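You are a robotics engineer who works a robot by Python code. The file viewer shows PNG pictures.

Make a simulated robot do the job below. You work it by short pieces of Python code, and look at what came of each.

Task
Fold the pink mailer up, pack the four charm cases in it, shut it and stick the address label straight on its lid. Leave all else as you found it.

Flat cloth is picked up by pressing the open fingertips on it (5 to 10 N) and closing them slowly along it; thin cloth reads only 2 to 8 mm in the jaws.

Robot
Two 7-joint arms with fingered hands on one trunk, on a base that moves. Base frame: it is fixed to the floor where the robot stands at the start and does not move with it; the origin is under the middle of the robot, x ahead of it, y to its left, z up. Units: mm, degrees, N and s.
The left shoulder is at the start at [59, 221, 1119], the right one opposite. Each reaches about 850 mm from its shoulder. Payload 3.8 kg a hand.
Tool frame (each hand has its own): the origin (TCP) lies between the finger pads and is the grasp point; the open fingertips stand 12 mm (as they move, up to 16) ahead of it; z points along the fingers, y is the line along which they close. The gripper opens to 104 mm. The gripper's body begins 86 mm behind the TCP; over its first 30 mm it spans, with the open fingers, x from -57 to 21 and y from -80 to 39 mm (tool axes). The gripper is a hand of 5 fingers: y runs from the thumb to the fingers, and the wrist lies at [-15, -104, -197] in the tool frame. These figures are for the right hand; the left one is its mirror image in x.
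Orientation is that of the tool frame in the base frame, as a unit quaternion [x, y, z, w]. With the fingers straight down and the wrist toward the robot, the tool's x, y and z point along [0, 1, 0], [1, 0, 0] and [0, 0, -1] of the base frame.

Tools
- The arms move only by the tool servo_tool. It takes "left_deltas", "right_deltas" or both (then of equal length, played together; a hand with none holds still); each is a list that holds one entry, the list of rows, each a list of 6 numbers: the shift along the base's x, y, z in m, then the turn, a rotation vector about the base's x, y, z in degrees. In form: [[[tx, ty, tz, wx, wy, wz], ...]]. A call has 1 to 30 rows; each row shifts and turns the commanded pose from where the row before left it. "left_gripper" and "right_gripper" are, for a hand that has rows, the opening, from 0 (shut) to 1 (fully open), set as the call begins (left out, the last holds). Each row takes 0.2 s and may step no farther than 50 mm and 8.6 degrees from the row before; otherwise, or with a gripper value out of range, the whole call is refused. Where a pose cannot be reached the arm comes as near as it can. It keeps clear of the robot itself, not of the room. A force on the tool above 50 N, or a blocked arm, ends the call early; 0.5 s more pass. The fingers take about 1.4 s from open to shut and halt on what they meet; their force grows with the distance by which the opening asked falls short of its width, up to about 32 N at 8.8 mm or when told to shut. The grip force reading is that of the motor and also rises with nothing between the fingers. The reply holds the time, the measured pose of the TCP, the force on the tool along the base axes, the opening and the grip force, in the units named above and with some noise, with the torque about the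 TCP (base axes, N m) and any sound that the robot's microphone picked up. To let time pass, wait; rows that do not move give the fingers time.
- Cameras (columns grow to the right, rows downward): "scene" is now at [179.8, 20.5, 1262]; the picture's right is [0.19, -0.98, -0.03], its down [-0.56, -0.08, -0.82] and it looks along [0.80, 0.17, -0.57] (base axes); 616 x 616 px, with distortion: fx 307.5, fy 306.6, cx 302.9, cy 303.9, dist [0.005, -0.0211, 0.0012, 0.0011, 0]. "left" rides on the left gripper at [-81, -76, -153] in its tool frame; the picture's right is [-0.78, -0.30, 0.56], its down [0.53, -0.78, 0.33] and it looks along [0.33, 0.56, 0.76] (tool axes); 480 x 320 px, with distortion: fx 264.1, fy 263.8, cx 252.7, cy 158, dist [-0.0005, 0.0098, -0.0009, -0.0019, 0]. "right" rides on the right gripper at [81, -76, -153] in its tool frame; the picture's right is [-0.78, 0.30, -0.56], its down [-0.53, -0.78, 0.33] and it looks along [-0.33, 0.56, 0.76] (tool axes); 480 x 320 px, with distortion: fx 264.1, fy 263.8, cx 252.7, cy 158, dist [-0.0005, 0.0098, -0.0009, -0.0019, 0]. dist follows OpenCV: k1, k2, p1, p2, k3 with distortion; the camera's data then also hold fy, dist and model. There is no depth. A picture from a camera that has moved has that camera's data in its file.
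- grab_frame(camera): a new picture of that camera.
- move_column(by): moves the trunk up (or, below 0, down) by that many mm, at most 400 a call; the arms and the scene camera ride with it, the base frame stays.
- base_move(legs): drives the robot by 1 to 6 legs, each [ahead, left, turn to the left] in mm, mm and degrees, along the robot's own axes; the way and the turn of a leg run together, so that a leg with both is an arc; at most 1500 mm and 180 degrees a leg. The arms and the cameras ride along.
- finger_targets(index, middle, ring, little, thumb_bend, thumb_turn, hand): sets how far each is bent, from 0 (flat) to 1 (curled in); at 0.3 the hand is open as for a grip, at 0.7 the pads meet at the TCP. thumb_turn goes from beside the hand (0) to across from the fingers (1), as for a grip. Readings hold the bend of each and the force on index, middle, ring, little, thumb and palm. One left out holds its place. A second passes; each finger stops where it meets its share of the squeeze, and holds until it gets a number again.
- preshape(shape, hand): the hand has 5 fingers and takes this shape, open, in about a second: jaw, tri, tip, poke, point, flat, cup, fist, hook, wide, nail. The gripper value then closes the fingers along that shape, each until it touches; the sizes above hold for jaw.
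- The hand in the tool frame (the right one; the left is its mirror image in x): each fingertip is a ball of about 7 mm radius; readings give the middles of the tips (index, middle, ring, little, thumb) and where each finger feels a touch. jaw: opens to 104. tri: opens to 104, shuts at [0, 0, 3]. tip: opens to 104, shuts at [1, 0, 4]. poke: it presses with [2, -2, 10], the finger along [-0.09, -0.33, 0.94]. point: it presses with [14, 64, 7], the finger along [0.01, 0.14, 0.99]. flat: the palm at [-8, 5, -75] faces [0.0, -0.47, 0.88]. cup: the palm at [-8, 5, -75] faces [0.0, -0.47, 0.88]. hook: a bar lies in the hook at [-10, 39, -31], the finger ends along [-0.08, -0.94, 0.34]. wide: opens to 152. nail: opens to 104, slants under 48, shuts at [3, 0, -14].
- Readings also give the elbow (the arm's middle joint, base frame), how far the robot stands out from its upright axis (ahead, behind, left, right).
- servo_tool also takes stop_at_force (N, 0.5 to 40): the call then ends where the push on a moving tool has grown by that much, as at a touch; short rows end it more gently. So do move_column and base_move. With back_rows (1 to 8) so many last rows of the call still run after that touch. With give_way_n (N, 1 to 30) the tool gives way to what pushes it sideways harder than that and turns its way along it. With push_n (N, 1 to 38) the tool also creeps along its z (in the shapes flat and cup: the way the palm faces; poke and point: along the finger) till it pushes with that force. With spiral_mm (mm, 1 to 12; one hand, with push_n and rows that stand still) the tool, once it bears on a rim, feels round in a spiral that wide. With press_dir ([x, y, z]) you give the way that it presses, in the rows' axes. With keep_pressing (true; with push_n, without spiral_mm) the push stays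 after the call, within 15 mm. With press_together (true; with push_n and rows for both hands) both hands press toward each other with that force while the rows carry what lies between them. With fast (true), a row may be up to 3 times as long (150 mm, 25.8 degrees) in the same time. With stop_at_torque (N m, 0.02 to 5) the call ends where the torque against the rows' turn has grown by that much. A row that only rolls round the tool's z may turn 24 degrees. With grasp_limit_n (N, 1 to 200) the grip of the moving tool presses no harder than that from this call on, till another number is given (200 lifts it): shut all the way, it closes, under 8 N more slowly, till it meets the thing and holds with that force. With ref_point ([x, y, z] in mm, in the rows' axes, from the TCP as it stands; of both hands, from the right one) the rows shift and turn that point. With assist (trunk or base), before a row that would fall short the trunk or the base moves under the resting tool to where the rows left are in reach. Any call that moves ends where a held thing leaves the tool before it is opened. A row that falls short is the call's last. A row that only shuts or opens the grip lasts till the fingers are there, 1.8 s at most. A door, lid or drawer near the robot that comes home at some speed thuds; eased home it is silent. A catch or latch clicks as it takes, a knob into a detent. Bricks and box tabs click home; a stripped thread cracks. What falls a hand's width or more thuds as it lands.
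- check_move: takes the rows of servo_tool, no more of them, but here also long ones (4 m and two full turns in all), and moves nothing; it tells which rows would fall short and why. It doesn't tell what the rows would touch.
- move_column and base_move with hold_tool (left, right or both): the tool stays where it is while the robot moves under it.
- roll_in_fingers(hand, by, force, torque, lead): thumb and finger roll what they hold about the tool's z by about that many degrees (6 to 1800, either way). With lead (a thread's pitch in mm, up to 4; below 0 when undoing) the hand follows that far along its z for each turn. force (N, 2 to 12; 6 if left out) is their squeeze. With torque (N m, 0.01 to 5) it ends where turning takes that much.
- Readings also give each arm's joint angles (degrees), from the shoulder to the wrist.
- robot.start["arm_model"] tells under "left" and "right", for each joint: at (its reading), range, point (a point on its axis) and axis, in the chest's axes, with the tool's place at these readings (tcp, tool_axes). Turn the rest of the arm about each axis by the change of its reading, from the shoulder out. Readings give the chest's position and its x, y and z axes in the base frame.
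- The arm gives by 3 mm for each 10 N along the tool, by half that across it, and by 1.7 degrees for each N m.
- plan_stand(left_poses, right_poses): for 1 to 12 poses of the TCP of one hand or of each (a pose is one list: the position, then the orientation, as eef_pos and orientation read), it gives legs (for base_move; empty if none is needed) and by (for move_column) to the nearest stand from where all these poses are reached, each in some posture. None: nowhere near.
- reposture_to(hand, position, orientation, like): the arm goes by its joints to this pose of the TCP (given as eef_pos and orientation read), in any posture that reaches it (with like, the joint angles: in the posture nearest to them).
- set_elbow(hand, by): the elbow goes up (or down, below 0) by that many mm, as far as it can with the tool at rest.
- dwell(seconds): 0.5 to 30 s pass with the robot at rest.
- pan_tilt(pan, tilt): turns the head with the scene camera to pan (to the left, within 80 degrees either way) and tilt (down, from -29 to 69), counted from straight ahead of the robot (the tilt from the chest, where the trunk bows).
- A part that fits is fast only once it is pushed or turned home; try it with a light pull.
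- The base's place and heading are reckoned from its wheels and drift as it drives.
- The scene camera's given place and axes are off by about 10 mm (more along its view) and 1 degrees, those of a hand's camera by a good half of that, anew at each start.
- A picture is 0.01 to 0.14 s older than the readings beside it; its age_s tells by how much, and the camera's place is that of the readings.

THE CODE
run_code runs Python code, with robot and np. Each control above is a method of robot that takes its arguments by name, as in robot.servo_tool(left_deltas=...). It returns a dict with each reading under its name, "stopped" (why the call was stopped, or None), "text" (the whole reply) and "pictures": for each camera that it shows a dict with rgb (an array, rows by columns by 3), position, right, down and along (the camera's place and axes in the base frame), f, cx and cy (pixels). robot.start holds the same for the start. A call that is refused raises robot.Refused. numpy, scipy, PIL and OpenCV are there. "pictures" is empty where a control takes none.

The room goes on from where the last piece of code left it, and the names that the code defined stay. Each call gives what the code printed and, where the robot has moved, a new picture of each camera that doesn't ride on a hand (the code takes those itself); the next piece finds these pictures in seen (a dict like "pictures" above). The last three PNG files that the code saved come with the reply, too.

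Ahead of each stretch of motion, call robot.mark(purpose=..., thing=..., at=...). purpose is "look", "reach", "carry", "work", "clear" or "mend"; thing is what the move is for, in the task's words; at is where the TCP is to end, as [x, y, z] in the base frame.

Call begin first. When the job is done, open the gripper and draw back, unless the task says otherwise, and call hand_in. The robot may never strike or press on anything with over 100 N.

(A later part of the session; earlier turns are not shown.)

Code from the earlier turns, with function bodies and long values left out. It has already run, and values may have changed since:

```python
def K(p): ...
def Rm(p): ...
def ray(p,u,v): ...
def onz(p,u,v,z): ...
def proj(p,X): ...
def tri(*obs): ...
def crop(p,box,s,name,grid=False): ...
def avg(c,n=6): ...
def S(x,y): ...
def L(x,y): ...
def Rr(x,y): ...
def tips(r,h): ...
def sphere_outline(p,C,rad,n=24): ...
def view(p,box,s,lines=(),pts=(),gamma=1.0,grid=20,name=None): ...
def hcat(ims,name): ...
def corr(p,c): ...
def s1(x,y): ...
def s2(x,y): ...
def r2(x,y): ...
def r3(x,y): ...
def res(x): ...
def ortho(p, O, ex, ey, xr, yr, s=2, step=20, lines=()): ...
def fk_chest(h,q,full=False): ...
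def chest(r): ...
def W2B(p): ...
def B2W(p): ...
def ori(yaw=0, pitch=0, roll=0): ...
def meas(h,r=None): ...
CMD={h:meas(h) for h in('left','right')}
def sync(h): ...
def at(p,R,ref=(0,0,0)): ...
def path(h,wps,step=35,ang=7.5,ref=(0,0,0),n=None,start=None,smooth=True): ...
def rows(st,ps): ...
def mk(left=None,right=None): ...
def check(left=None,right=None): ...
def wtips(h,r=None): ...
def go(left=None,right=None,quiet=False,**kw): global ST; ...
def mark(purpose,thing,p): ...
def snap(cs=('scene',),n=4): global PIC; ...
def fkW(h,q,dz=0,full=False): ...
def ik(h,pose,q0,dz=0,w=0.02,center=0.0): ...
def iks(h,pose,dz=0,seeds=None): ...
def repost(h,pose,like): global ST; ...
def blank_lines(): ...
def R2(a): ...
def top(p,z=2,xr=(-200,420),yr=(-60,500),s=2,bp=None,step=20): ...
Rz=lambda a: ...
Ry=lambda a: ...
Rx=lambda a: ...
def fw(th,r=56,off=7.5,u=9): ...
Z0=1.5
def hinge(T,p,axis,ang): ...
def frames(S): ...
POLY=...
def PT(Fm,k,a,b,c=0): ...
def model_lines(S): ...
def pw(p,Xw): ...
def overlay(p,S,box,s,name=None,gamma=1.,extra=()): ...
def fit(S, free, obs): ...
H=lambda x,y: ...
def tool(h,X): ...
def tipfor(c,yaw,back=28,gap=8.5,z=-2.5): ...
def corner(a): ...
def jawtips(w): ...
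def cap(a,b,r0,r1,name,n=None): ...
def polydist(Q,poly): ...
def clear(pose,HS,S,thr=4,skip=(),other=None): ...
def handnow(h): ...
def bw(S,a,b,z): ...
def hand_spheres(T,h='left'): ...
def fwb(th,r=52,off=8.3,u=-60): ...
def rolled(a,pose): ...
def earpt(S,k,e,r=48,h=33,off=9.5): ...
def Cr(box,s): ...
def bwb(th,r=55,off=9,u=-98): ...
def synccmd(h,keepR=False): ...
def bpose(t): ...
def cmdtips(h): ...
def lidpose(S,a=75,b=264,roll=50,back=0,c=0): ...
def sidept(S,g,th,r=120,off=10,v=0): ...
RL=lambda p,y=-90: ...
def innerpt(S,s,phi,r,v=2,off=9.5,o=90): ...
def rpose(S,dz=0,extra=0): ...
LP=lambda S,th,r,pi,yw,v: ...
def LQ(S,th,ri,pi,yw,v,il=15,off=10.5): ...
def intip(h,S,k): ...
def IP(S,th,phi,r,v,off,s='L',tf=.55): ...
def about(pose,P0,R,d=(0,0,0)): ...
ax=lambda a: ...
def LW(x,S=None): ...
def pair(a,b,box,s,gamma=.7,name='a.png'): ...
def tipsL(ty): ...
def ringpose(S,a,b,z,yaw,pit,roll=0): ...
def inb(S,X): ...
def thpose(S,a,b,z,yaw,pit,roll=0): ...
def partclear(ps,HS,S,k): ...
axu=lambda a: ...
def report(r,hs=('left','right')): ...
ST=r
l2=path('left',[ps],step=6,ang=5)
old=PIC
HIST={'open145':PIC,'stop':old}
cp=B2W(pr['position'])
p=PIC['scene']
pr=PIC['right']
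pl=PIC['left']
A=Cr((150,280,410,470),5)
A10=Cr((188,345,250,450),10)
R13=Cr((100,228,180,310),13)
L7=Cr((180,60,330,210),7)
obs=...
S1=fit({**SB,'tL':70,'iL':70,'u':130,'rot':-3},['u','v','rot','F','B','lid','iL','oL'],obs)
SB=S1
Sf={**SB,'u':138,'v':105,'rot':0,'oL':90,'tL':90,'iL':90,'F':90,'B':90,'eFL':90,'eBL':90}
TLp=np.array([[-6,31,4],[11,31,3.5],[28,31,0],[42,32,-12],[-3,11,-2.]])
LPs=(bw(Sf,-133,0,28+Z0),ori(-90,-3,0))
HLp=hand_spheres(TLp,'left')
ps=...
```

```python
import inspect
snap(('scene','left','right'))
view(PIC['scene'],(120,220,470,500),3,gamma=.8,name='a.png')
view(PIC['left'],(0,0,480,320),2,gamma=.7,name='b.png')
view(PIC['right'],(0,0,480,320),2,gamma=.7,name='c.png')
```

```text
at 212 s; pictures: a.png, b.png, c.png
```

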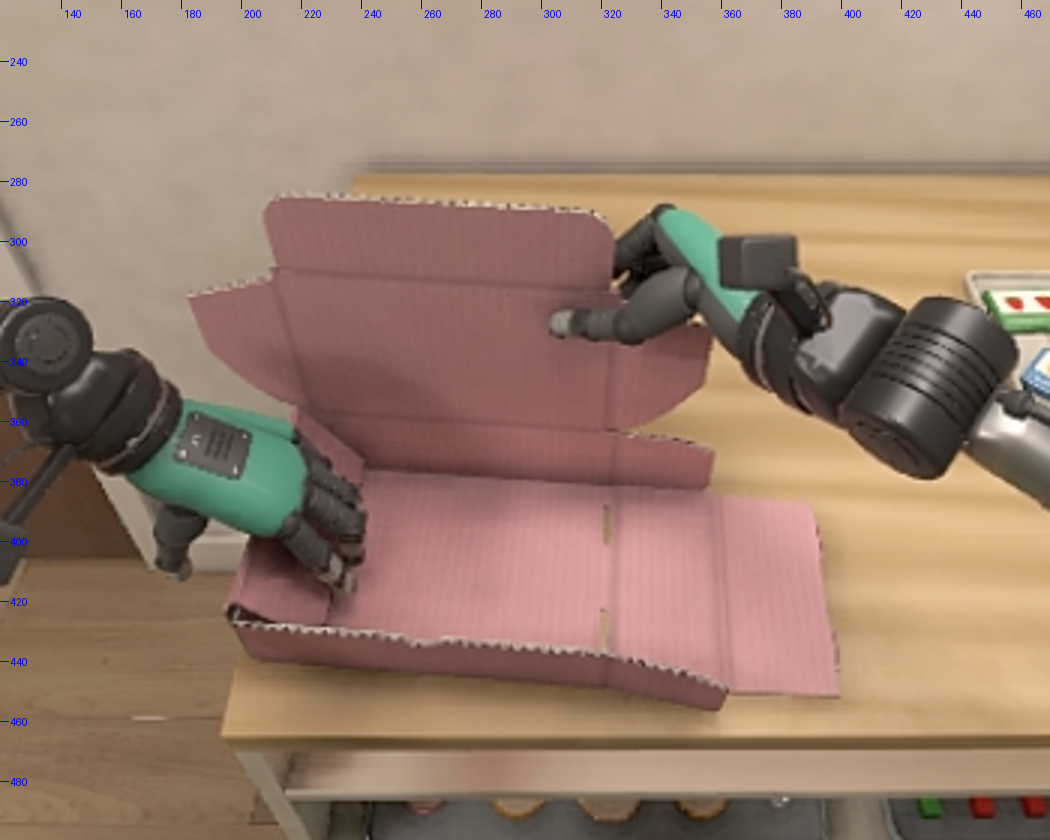

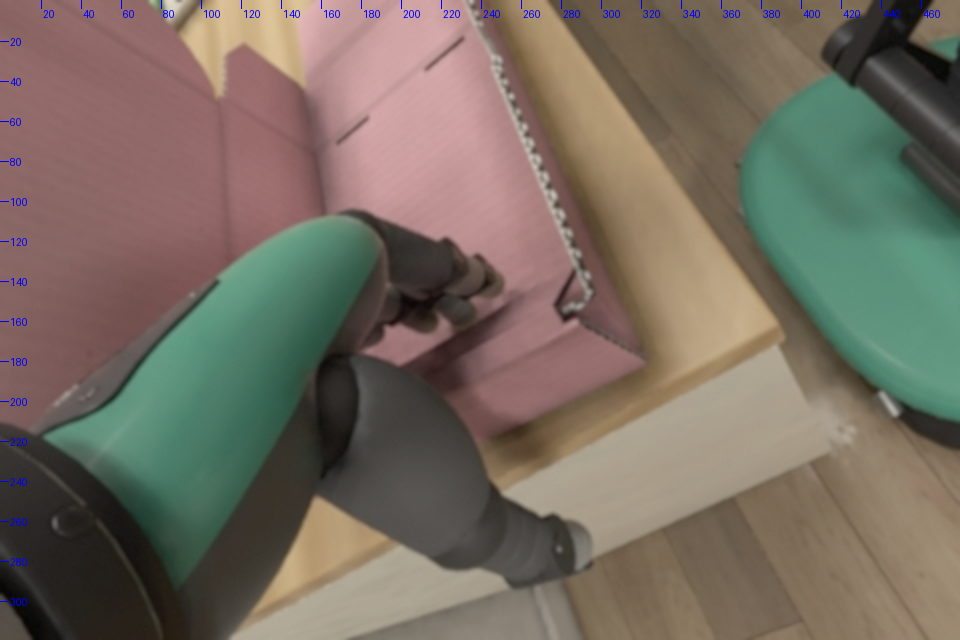

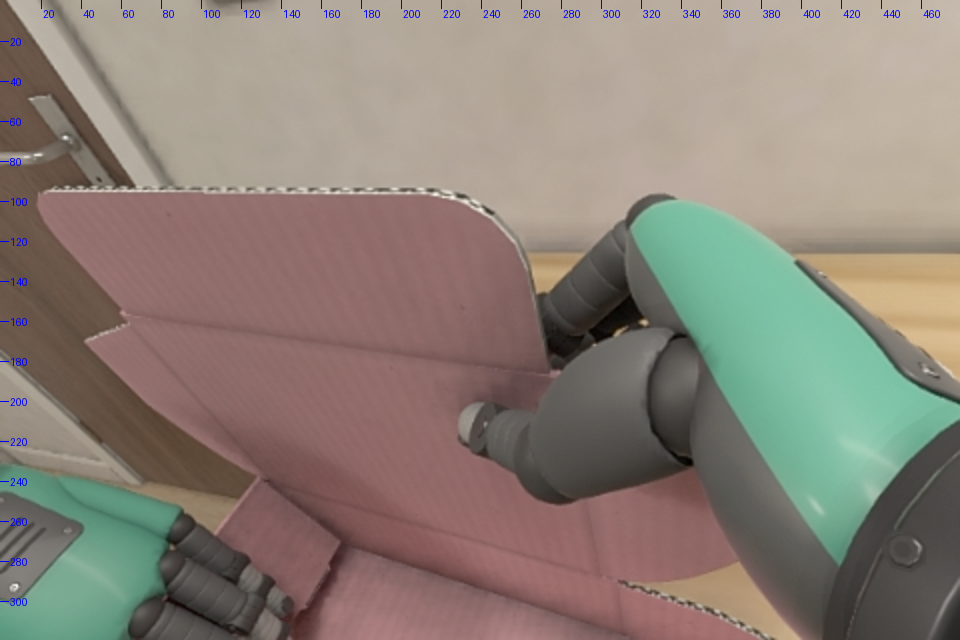

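```python
tgt=(np.array([1.7,120,25.]),ori(-90,-6,0))
ps=path('left',[tgt],step=9)
check(left=ps)
mark('work','pink mailer: left inner wall',tgt[0])
r=go(left=ps+[tgt]*9,left_gripper=0.0,grasp_limit_n=14)
print(r['left_fingertips'],r['left_finger forces'],r['right_contact_force'])
snap(('scene','left','right'))
view(PIC['scene'],(120,220,470,500),3,gamma=.8,name='a.png')
view(PIC['left'],(120,0,420,260),4,gamma=.7,name='b.png')
view(PIC['right'],(0,0,480,320),2,gamma=.7,name='c.png')
```

```text
CHECK every row is in reach
left fingertips at the last pose, as now bent (base frame): [[540.0, 543.0, 867.0], [557.0, 549.0, 866.0], [574.0, 545.0, 870.0], [589.0, 549.0, 889.0], [532.0, 649.0, 878.0]]
t 215.0 stopped: None
  > left_mean force: [-0.32, -0.52, 0.12]
  > left_touch: [-, -, [27.6, 45.6, 3.0], -, -]
  > right_mean force: [0.13, 0.07, -0.34]
  > right_touch: [[7.2, -0.8, 3.3], [-8.8, -4.4, 1.9], -, -, [1.1, -5.9, 2.4]]
  > left joints allow a turn about the tool's z of: [130.0, -130.0]
left W [  3.5 119.   23.6] err [ 1.8 -1.  -1.4] [-0.2 -0.5  0.4] F [ 1.1 -0.1  1.3] w 66.0 ff [0.0, 0.0, 0.8, 0.0, 0.0, 0.0] q [ 20  33 -26  86  67 -80 -72]
[[-5.7, 52.4, 4.2], [11.3, 53.5, 4.1], [27.6, 50.9, -0.4], [42.5, 57.3, -19.2], [0.3, -21.3, 2.2]] [0.0, 0.0, 0.8, 0.0, 0.0, 0.0] [0.2, 0.0, -0.1]
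at 216 s; pictures: scene, a.png, b.png, c.png
```

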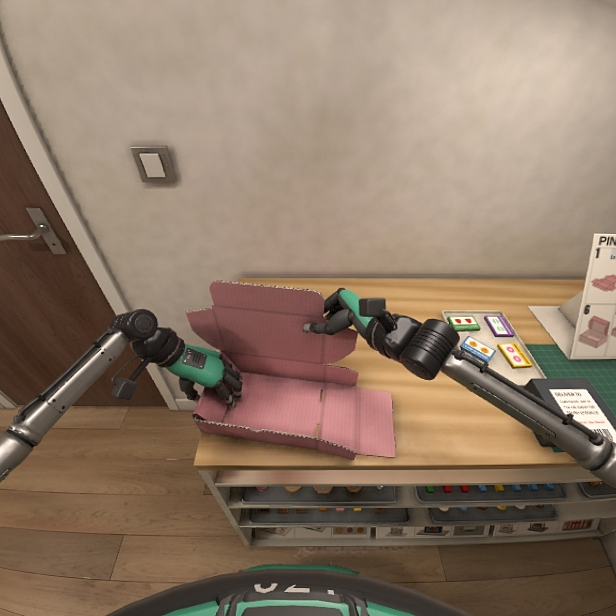

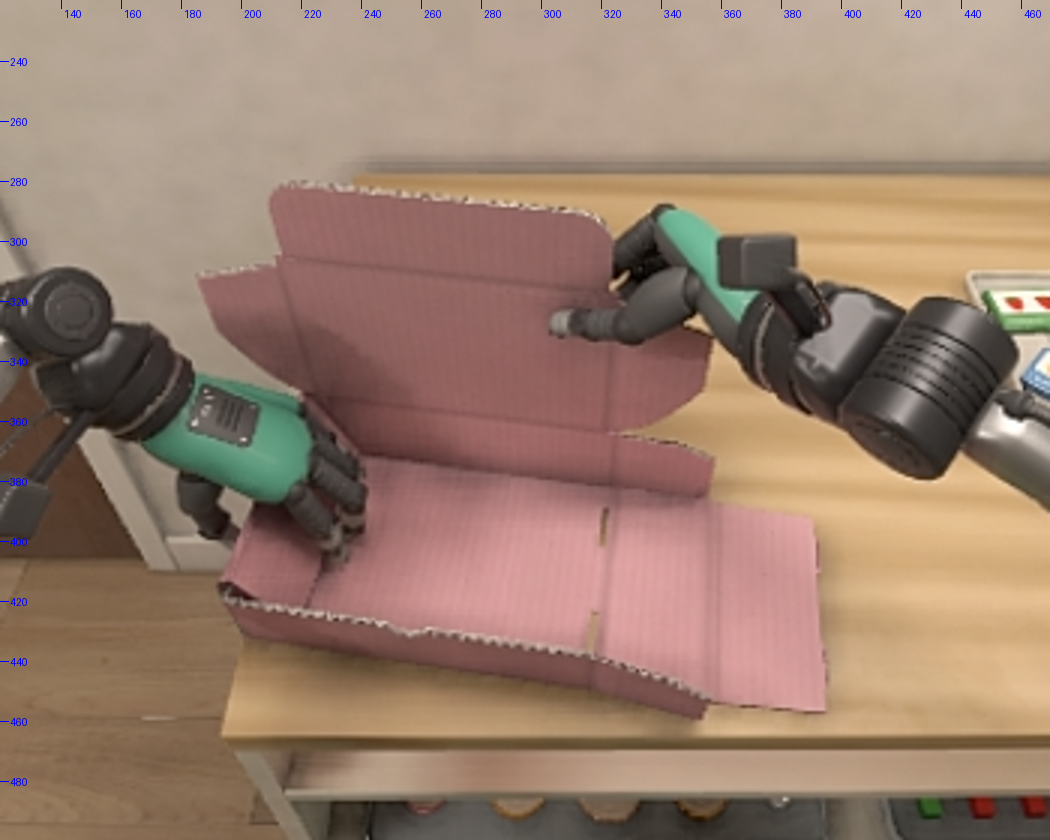

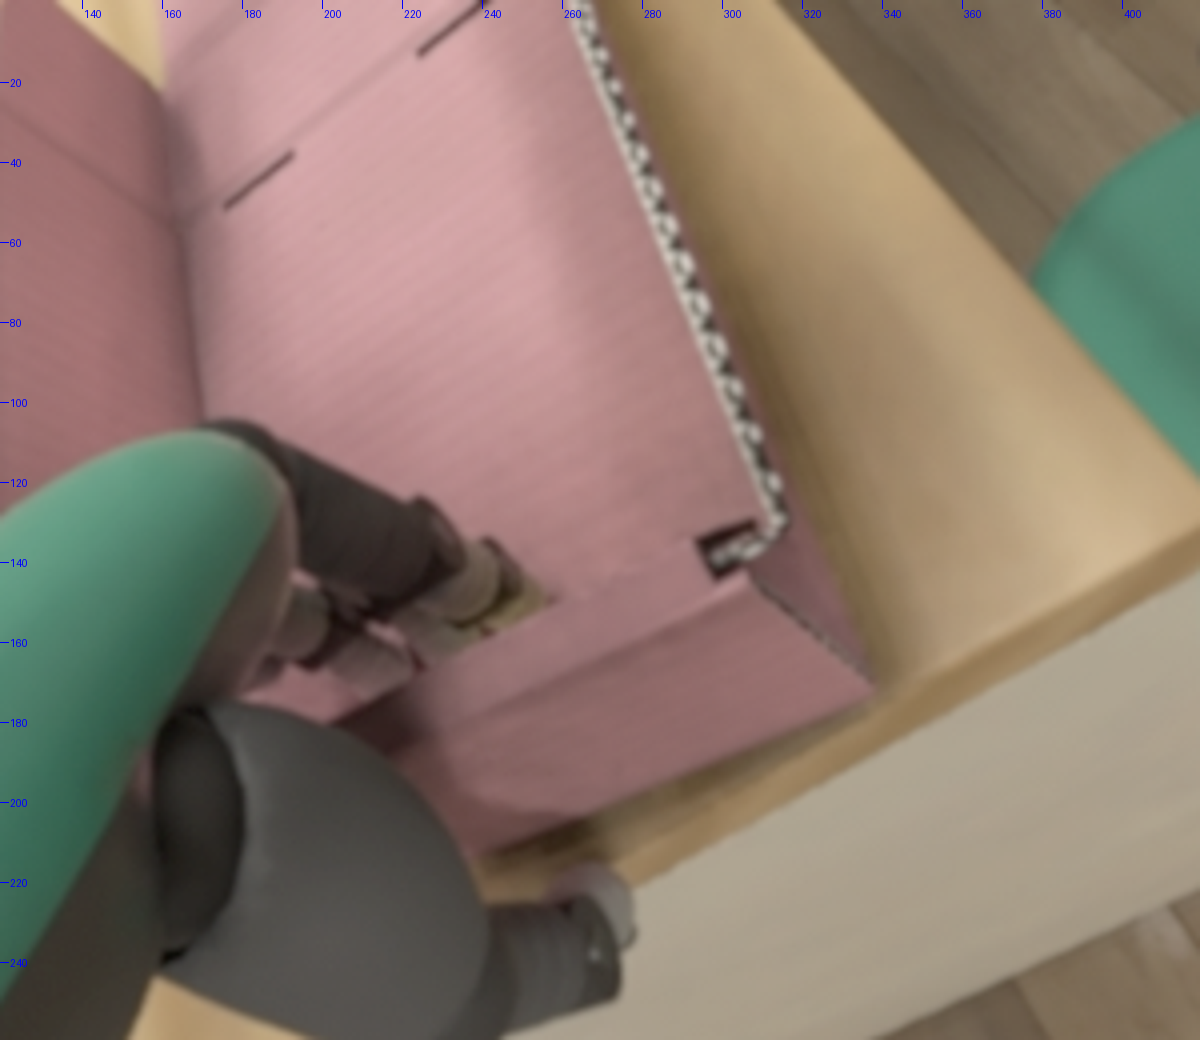

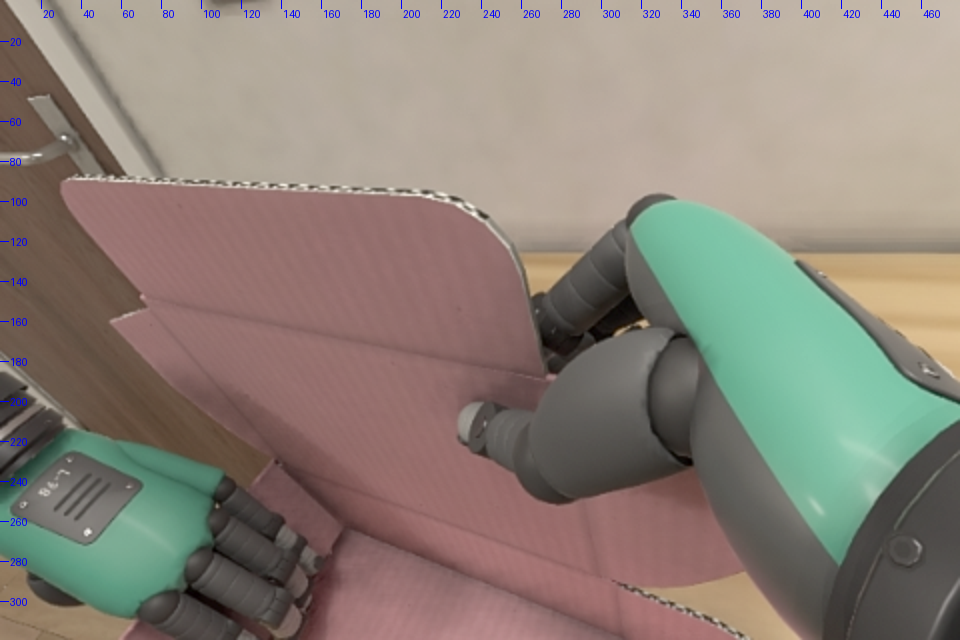

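```python
ST=robot.dwell(seconds=1.0);report(ST,['left'])
print(ST['left_fingertips'],ST['left_finger forces'],ST['left_bend'],ST['left_grasp_force'])
```

```text
t 219.3 stopped: None
  > left_mean force: [-0.39, -0.36, 0.05]
  > left_touch: [-, -, [28.5, 46.1, 2.9], -, -]
  > right_mean force: [0.44, 0.74, -0.36]
  > right_touch: [[6.8, -0.8, 4.7], [-11.6, -4.1, 2.5], [-26.1, -6.2, -1.1], -, [-0.1, -4.1, 2.6]]
left W [  3.5 119.   23.6] err [ 1.8 -1.  -1.4] [-0.2 -0.5  0.4] F [ 0.9 -0.3 -0.1] w 65.3 ff [0.0, 0.0, 0.7, 0.0, 0.1, 0.0] q [ 20  33 -26  86  67 -80 -72]
[[-5.2, 49.3, 5.3], [11.1, 50.8, 3.8], [27.6, 50.9, -0.4], [42.5, 57.3, -19.2], [-0.9, -18.0, 2.1]] [0.0, 0.0, 0.7, 0.0, 0.1, 0.0] [0.35, 0.36, 0.36, 0.3, 0.61, 1.0] 4.7
at 219 s; pictures: scene
```

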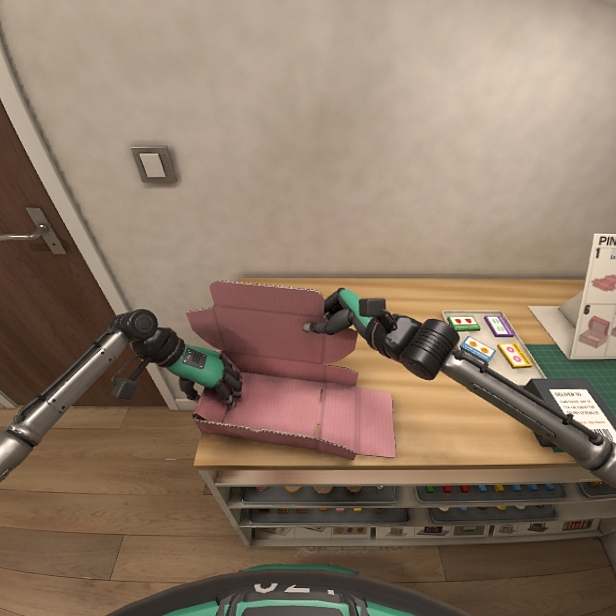

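```python
snap(('scene','left','right'))
S={**SB,'u':130,'v':118,'rot':-9,'B':86}
overlay(PIC['scene'],S,(170,260,420,480),5,'a.png',.8)
overlay(PIC['left'],S,(100,0,400,260),4,'b.png',.7)
overlay(PIC['right'],S,(0,60,400,320),3,'c.png',.7)
```

```text
at 223 s; pictures: a.png, b.png, c.png
```

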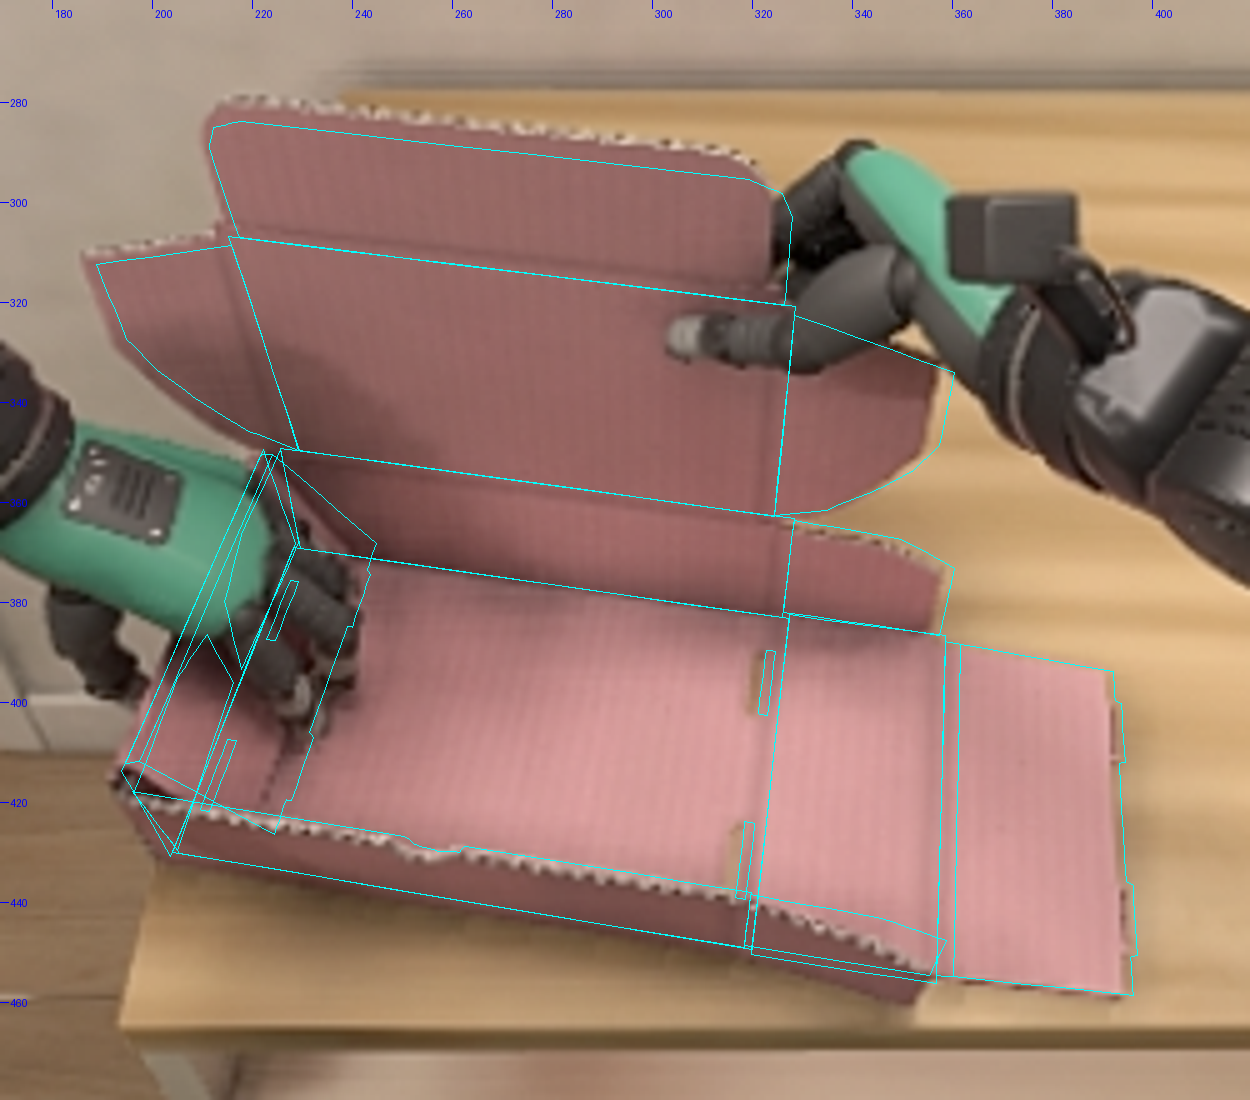

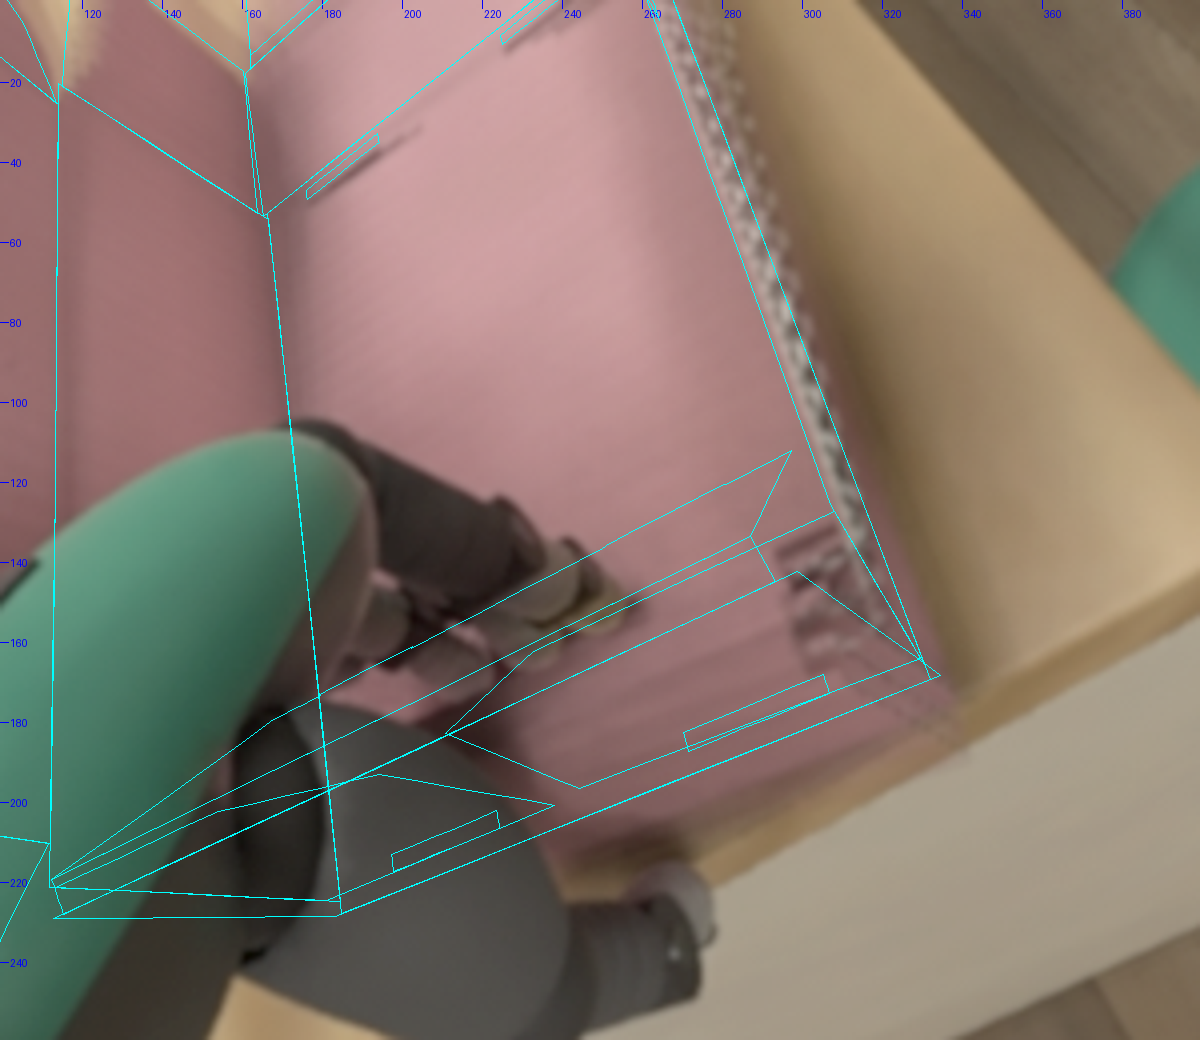

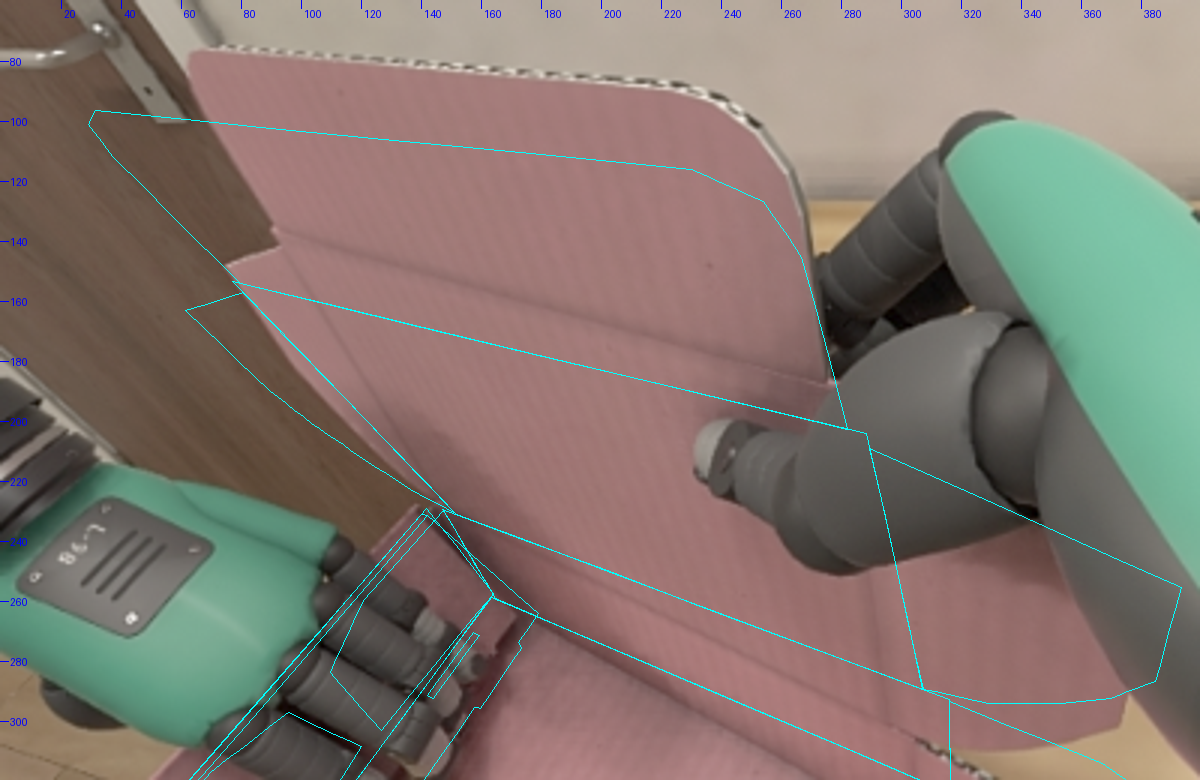

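```python
ST=robot.dwell(seconds=1.0);report(ST,['left'])
print(ST['left_fingertips'],ST['left_finger forces'],ST['left_bend'],ST['left_grasp_force'])
snap(('scene','left','right'),1)
view(PIC['scene'],(170,260,420,480),5,gamma=.8,name='a.png')
view(PIC['left'],(100,0,400,260),4,gamma=.7,name='b.png')
view(PIC['right'],(0,60,400,320),3,gamma=.7,name='c.png')
```

```text
t 223.8 stopped: None
  > left_mean force: [-0.42, 0.8, 0.14]
  > left_touch: [[-4.5, 32.3, 8.0], -, -, -, [-2.6, 1.5, -0.3]]
  > right_mean force: [0.72, -0.81, 0.48]
  > right_touch: [[2.4, -0.2, 4.1], [-10.4, -2.9, 1.8], [-24.6, -7.1, -2.2], -, [-2.0, -4.3, 2.1]]
left W [  2.6 119.5  24.5] err [ 0.9 -0.5 -0.5] [-0.2 -0.4  0.4] F [-1.2 -1.  -0.7] w 47.5 ff [0.9, 0.3, 0.0, 0.0, 2.6, 0.1] q [ 20  33 -26  86  67 -80 -72]
[[-6.0, 37.1, 5.3], [10.5, 41.2, 3.9], [26.6, 44.9, 0.1], [42.0, 43.0, -13.1], [-2.6, -4.7, -1.4]] [0.9, 0.3, 0.0, 0.0, 2.6, 0.1] [0.46, 0.44, 0.41, 0.44, 0.65, 1.0] 14.0
at 224 s; pictures: scene, a.png, b.png, c.png
```

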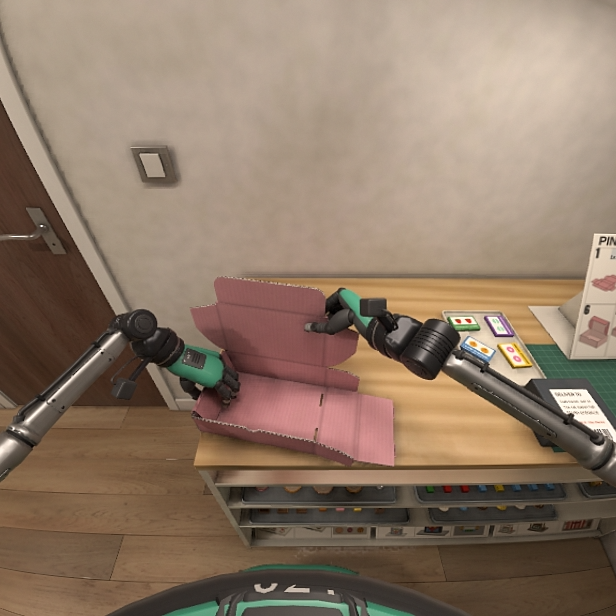

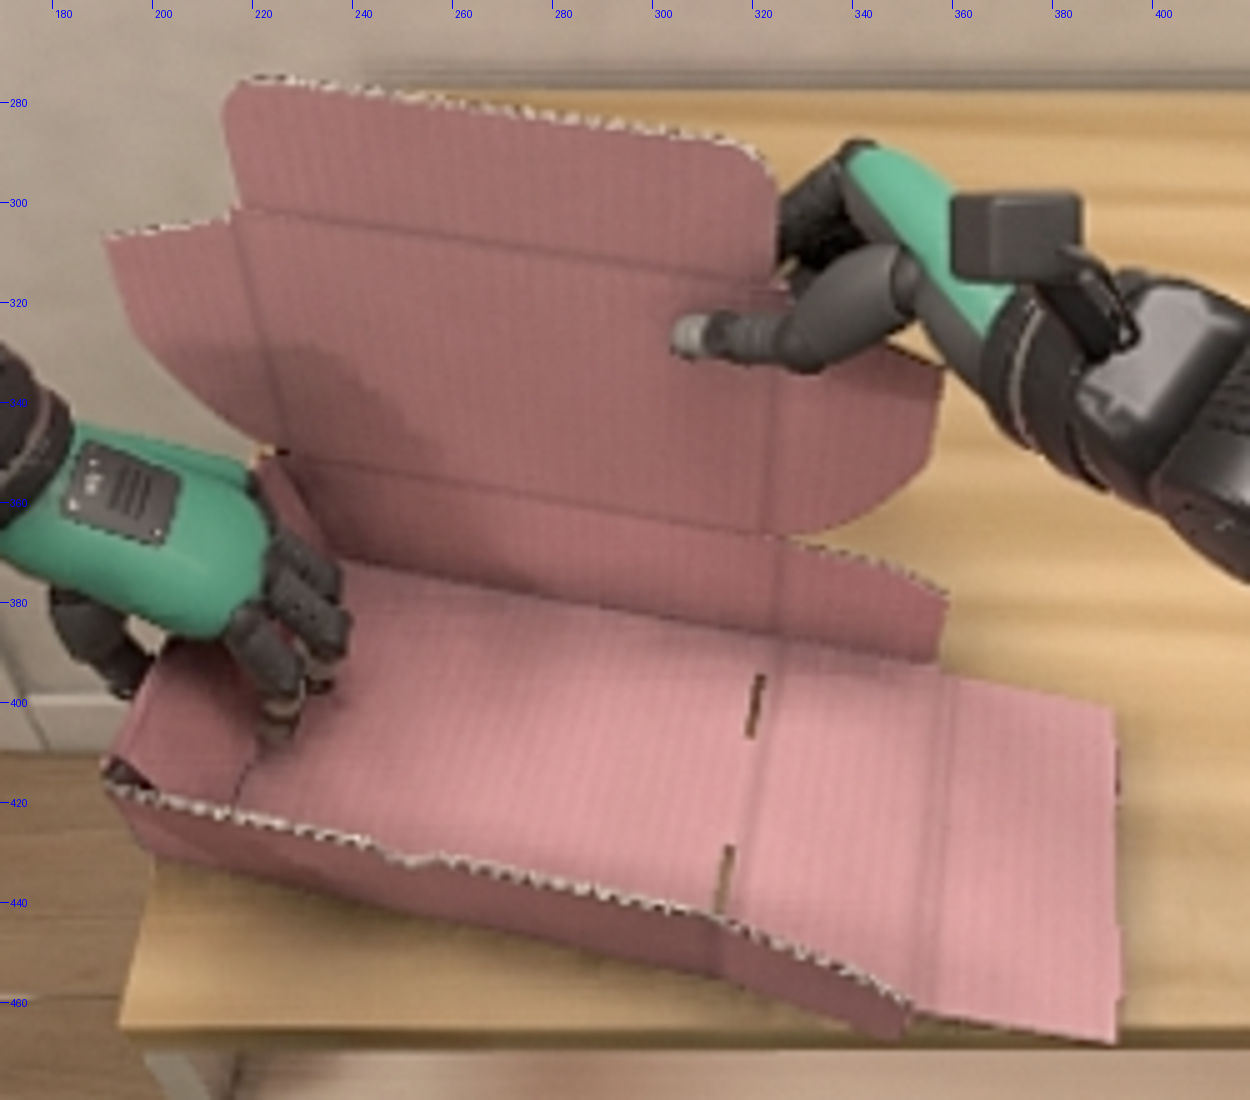

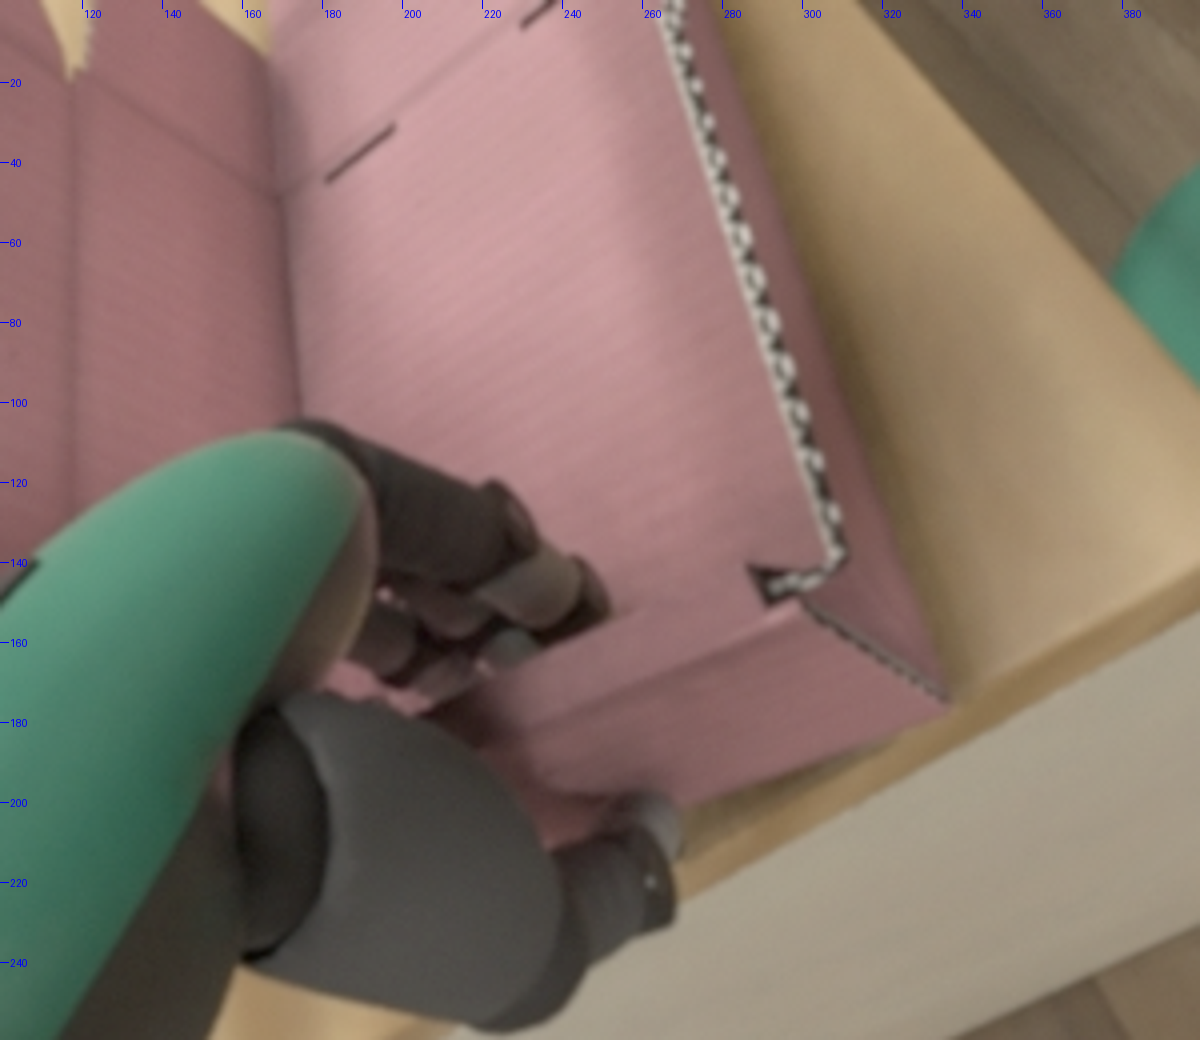

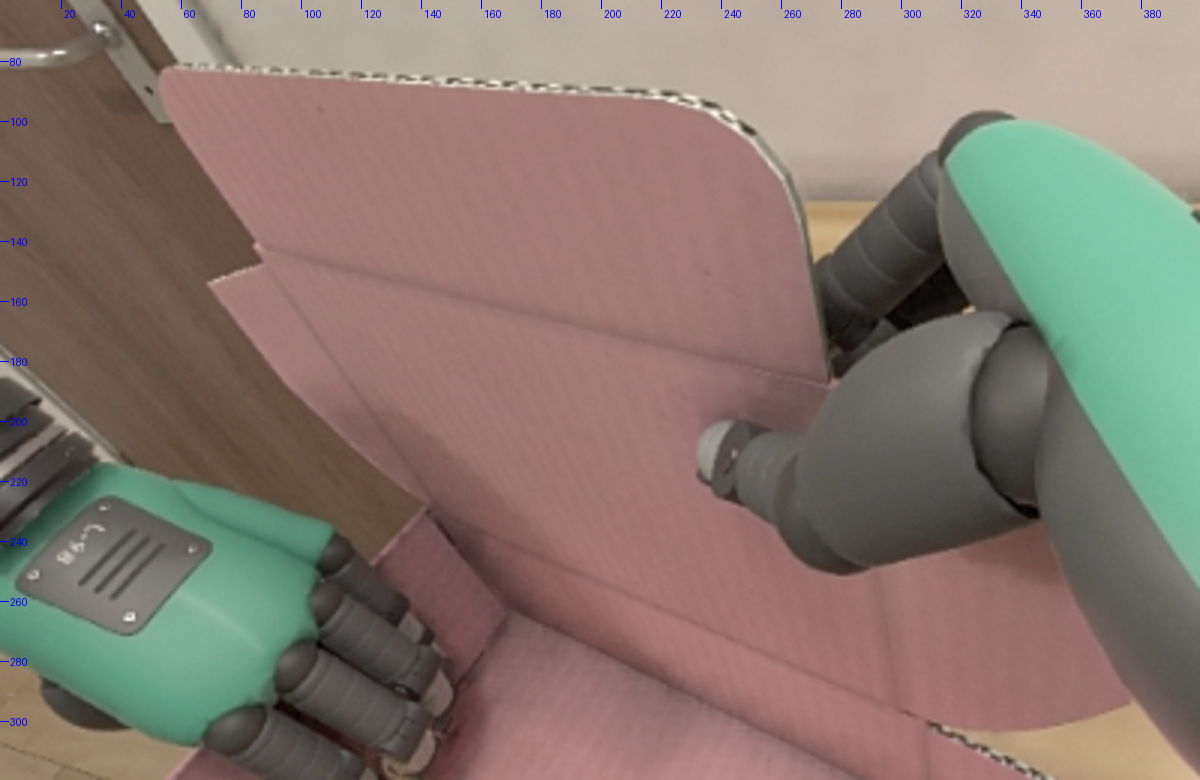

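```python
sc,L,R_=PIC['scene'],PIC['left'],PIC['right']
c=Cr((170,260),5);l=Cr((100,0),4);rr=Cr((0,60),3)
obs=[(sc,'floor',109,55,*c(761,676)),(sc,'floor',109,24,*c(750,738)),(sc,'floor',109,-24,*c(729,847)),
(sc,'iR',257.5,73,*c(1114,707)),(sc,'iR',257.5,-73,*c(1114,1040)),
(sc,'lid',-104,285,*c(232,210)),(sc,'dL',-164,257,*c(104,236)),(sc,'dR',164,257,*c(944,368)),
(sc,'F',-112.5,-142.5,*c(103,788)),(sc,'F',112.5,-142.5,*c(722,920)),(sc,'B',112.5,141.5,*c(778,535)),
(L,'floor',109,55,*l(326,181)),(L,'floor',109,24,*l(396,125)),(L,'floor',109,-24,*l(521,28)),(L,'floor',-115.5,-73,*l(950,708)),(L,'F',-112.5,-142.5,*l(840,555)),(L,'oL',-185,-73,*l(799,602)),
(R_,'lid',-104,285,*rr(256,243)),(R_,'lid',104,285,*rr(830,383)),(R_,'dL',-164,257,*rr(208,283)),(R_,'B',112.5,141.5,*rr(915,715))]
print(POLY['dL'],POLY['iR'],POLY['oL'])
S=fit({**SB,'u':128,'v':118,'rot':-12},['u','v','rot','z','tx','ty','F','B','lid','oL','oR'],obs)
S['iL']=85
overlay(sc,S,(170,260,420,480),5,'a.png',.8)
overlay(L,S,(100,0,400,260),4,'b.png',.7)
print(inb(S,wtips('left')).round(1), inb(S,meas('right')[0]).round(1))
```

```text
[(-104, 280), (-163, 258), (-164, 210), (-156, 190), (-145, 174), (-125, 152), (-104, 142)] [(191.5, -71.5), (257.5, -68), (257.5, -54), (260, -53), (260, -26), (257.5, -25), (257.5, 25), (260, 26), (260, 53), (257.5, 54), (257.5, 68), (191.5, 71.5)] [(-115.5, -75), (-185, -75), (-185, 75), (-115.5, 75)]
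rms 1.6 {'u': 122.5, 'v': 112.9, 'rot': -11.1, 'z': 4.2, 'tx': -0.7, 'ty': -0.7, 'F': 84.0, 'B': 86.7, 'lid': 3.2, 'oL': 90.3, 'oR': -2.2}
[[ -81.9  -15.4   10.7]
 [ -81.1    1.6   11.9]
 [ -80.3   18.2   15.4]
 [ -83.8   33.    28.9]
 [-122.6  -20.3   21.9]] [[ 75.8  79.4 188.8]]
at 224 s; pictures: a.png, b.png
```

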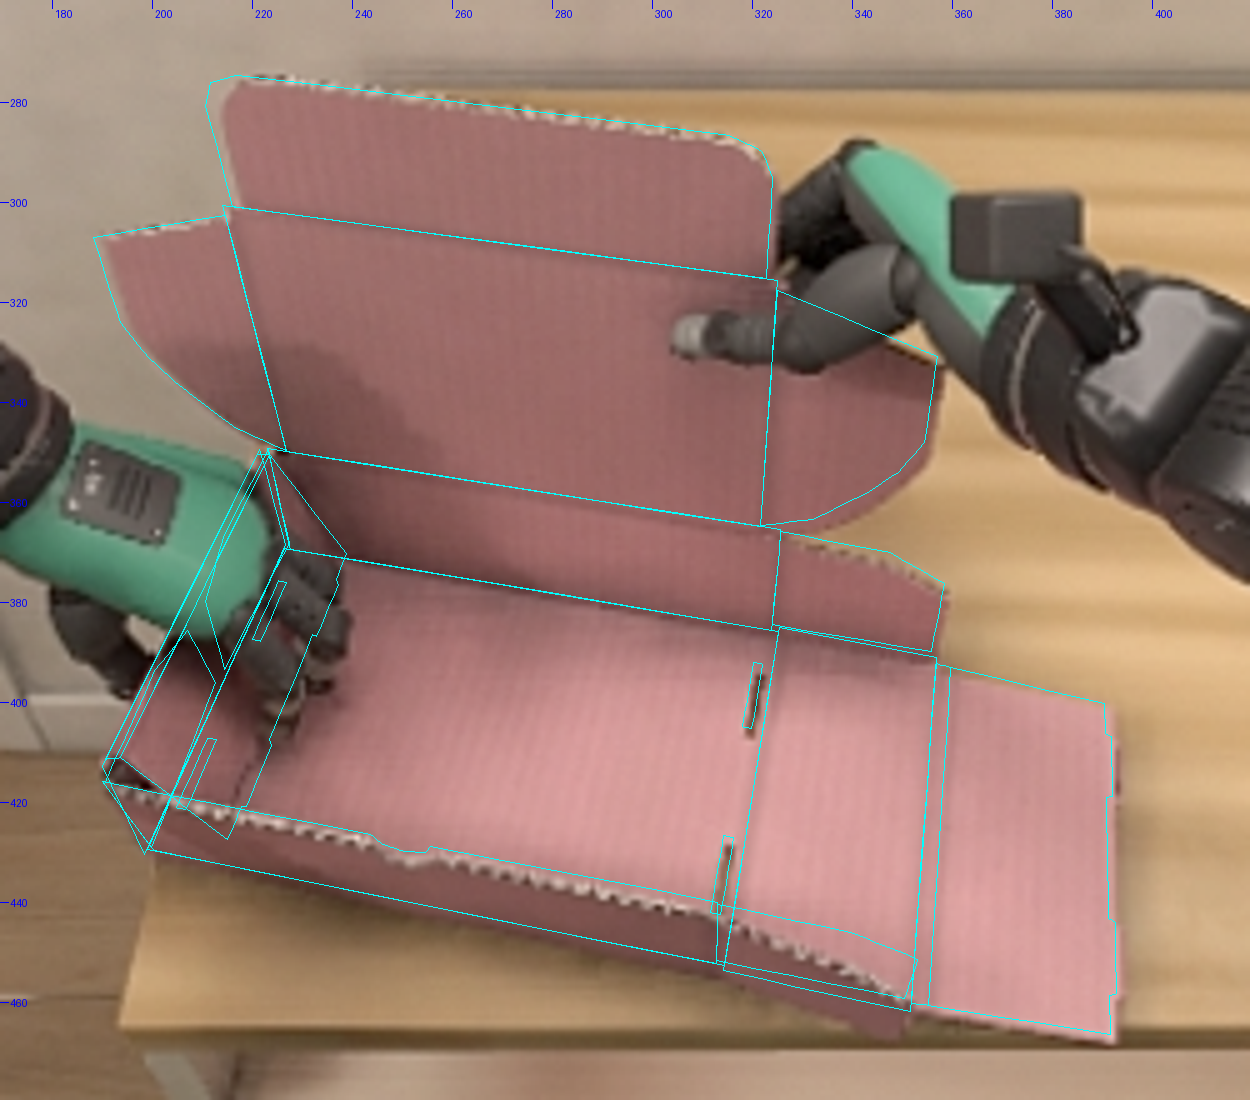

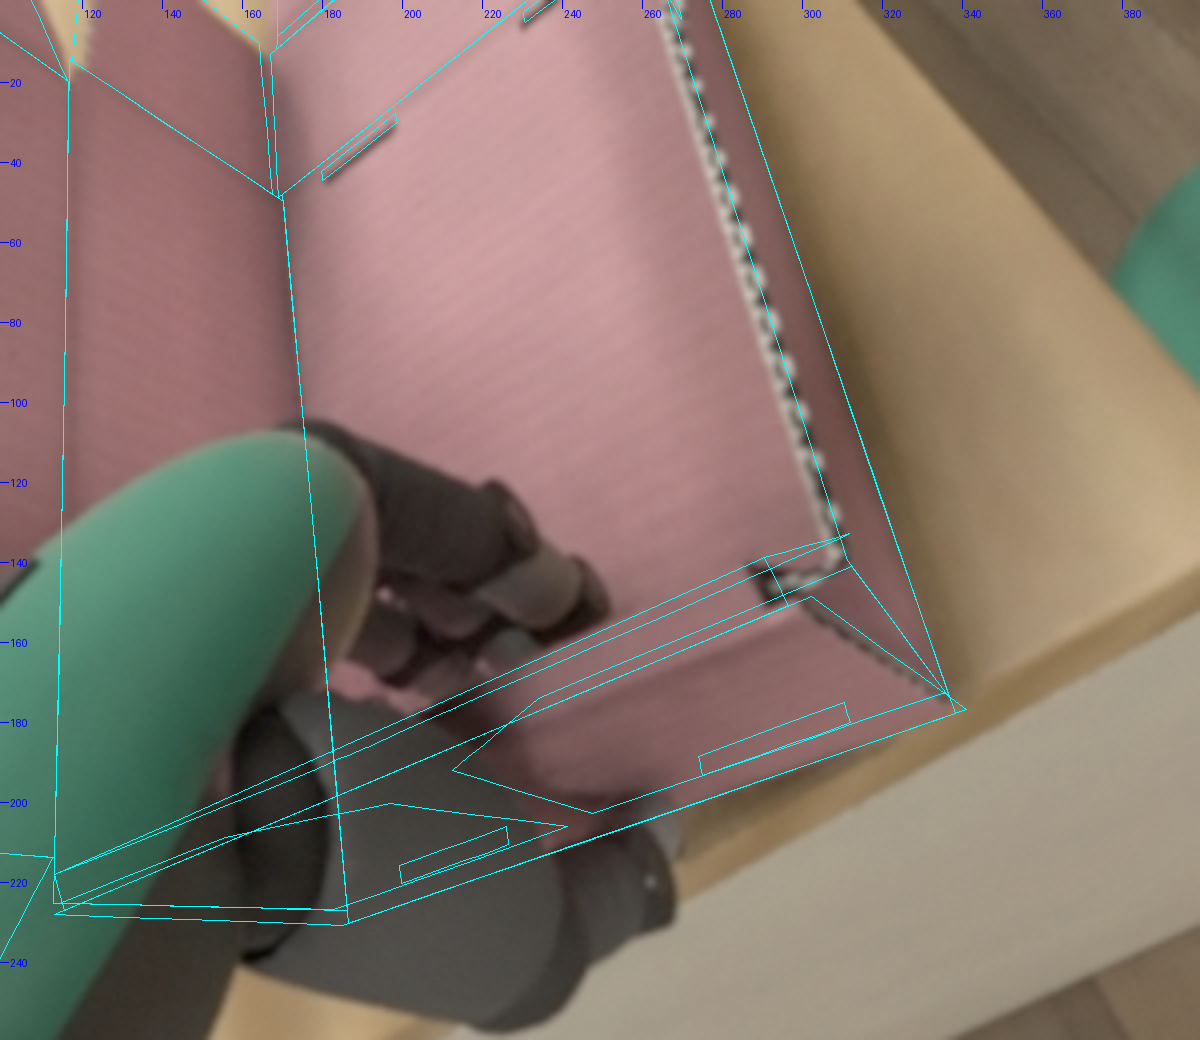

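```python
tgt=(np.array([2.5,107,25.]),ori(-90,-6,0))
ps=path('left',[tgt],step=2.6)
mark('work','pink mailer: left inner wall',tgt[0])
r=go(left=ps+[tgt]*5,left_gripper=0.0,grasp_limit_n=30)
print(r['left_fingertips'],r['left_finger forces'],r['left_grasp_force'],r['right_contact_force'])
snap(('scene','left','right'),1)
view(PIC['scene'],(170,260,420,480),5,gamma=.8,name='a.png')
view(PIC['left'],(100,0,400,260),4,gamma=.7,name='b.png')
view(PIC['right'],(0,60,400,320),3,gamma=.7,name='c.png')
```

```text
t 226.7 stopped: None
  > left_mean force: [-1.37, 2.29, 0.22]
  > left_touch: [[-4.5, 22.8, 4.6], [11.0, 23.2, 4.3], [27.1, 22.8, -0.3], -, [-2.4, 13.1, -1.0]]
  > right_mean force: [1.37, -2.06, 0.9]
  > right_touch: [[8.4, -1.6, 3.6], [-11.4, -2.7, 2.8], [-26.8, -4.1, -1.2], -, [-0.9, -4.8, 2.9]]
  > left joints allow a turn about the tool's z of: [130.0, -120.0]
left W [  2.3 107.5  24.4] err [-0.2  0.5 -0.6] [-0.1 -0.5  0.1] F [-1.8 -0.2  0.4] w 19.1 ff [11.0, 6.1, 2.5, 0.0, 22.0, 0.0] q [ 18  34 -26  89  67 -80 -71]
[[-5.1, 26.7, 3.9], [10.6, 28.6, 3.7], [27.3, 29.1, -0.1], [41.8, 39.5, -12.5], [-1.9, 8.2, -1.7]] [11.0, 6.1, 2.5, 0.0, 22.0, 0.0] 29.8 [1.2, -2.2, 0.5]
at 227 s; pictures: scene, a.png, b.png, c.png
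```

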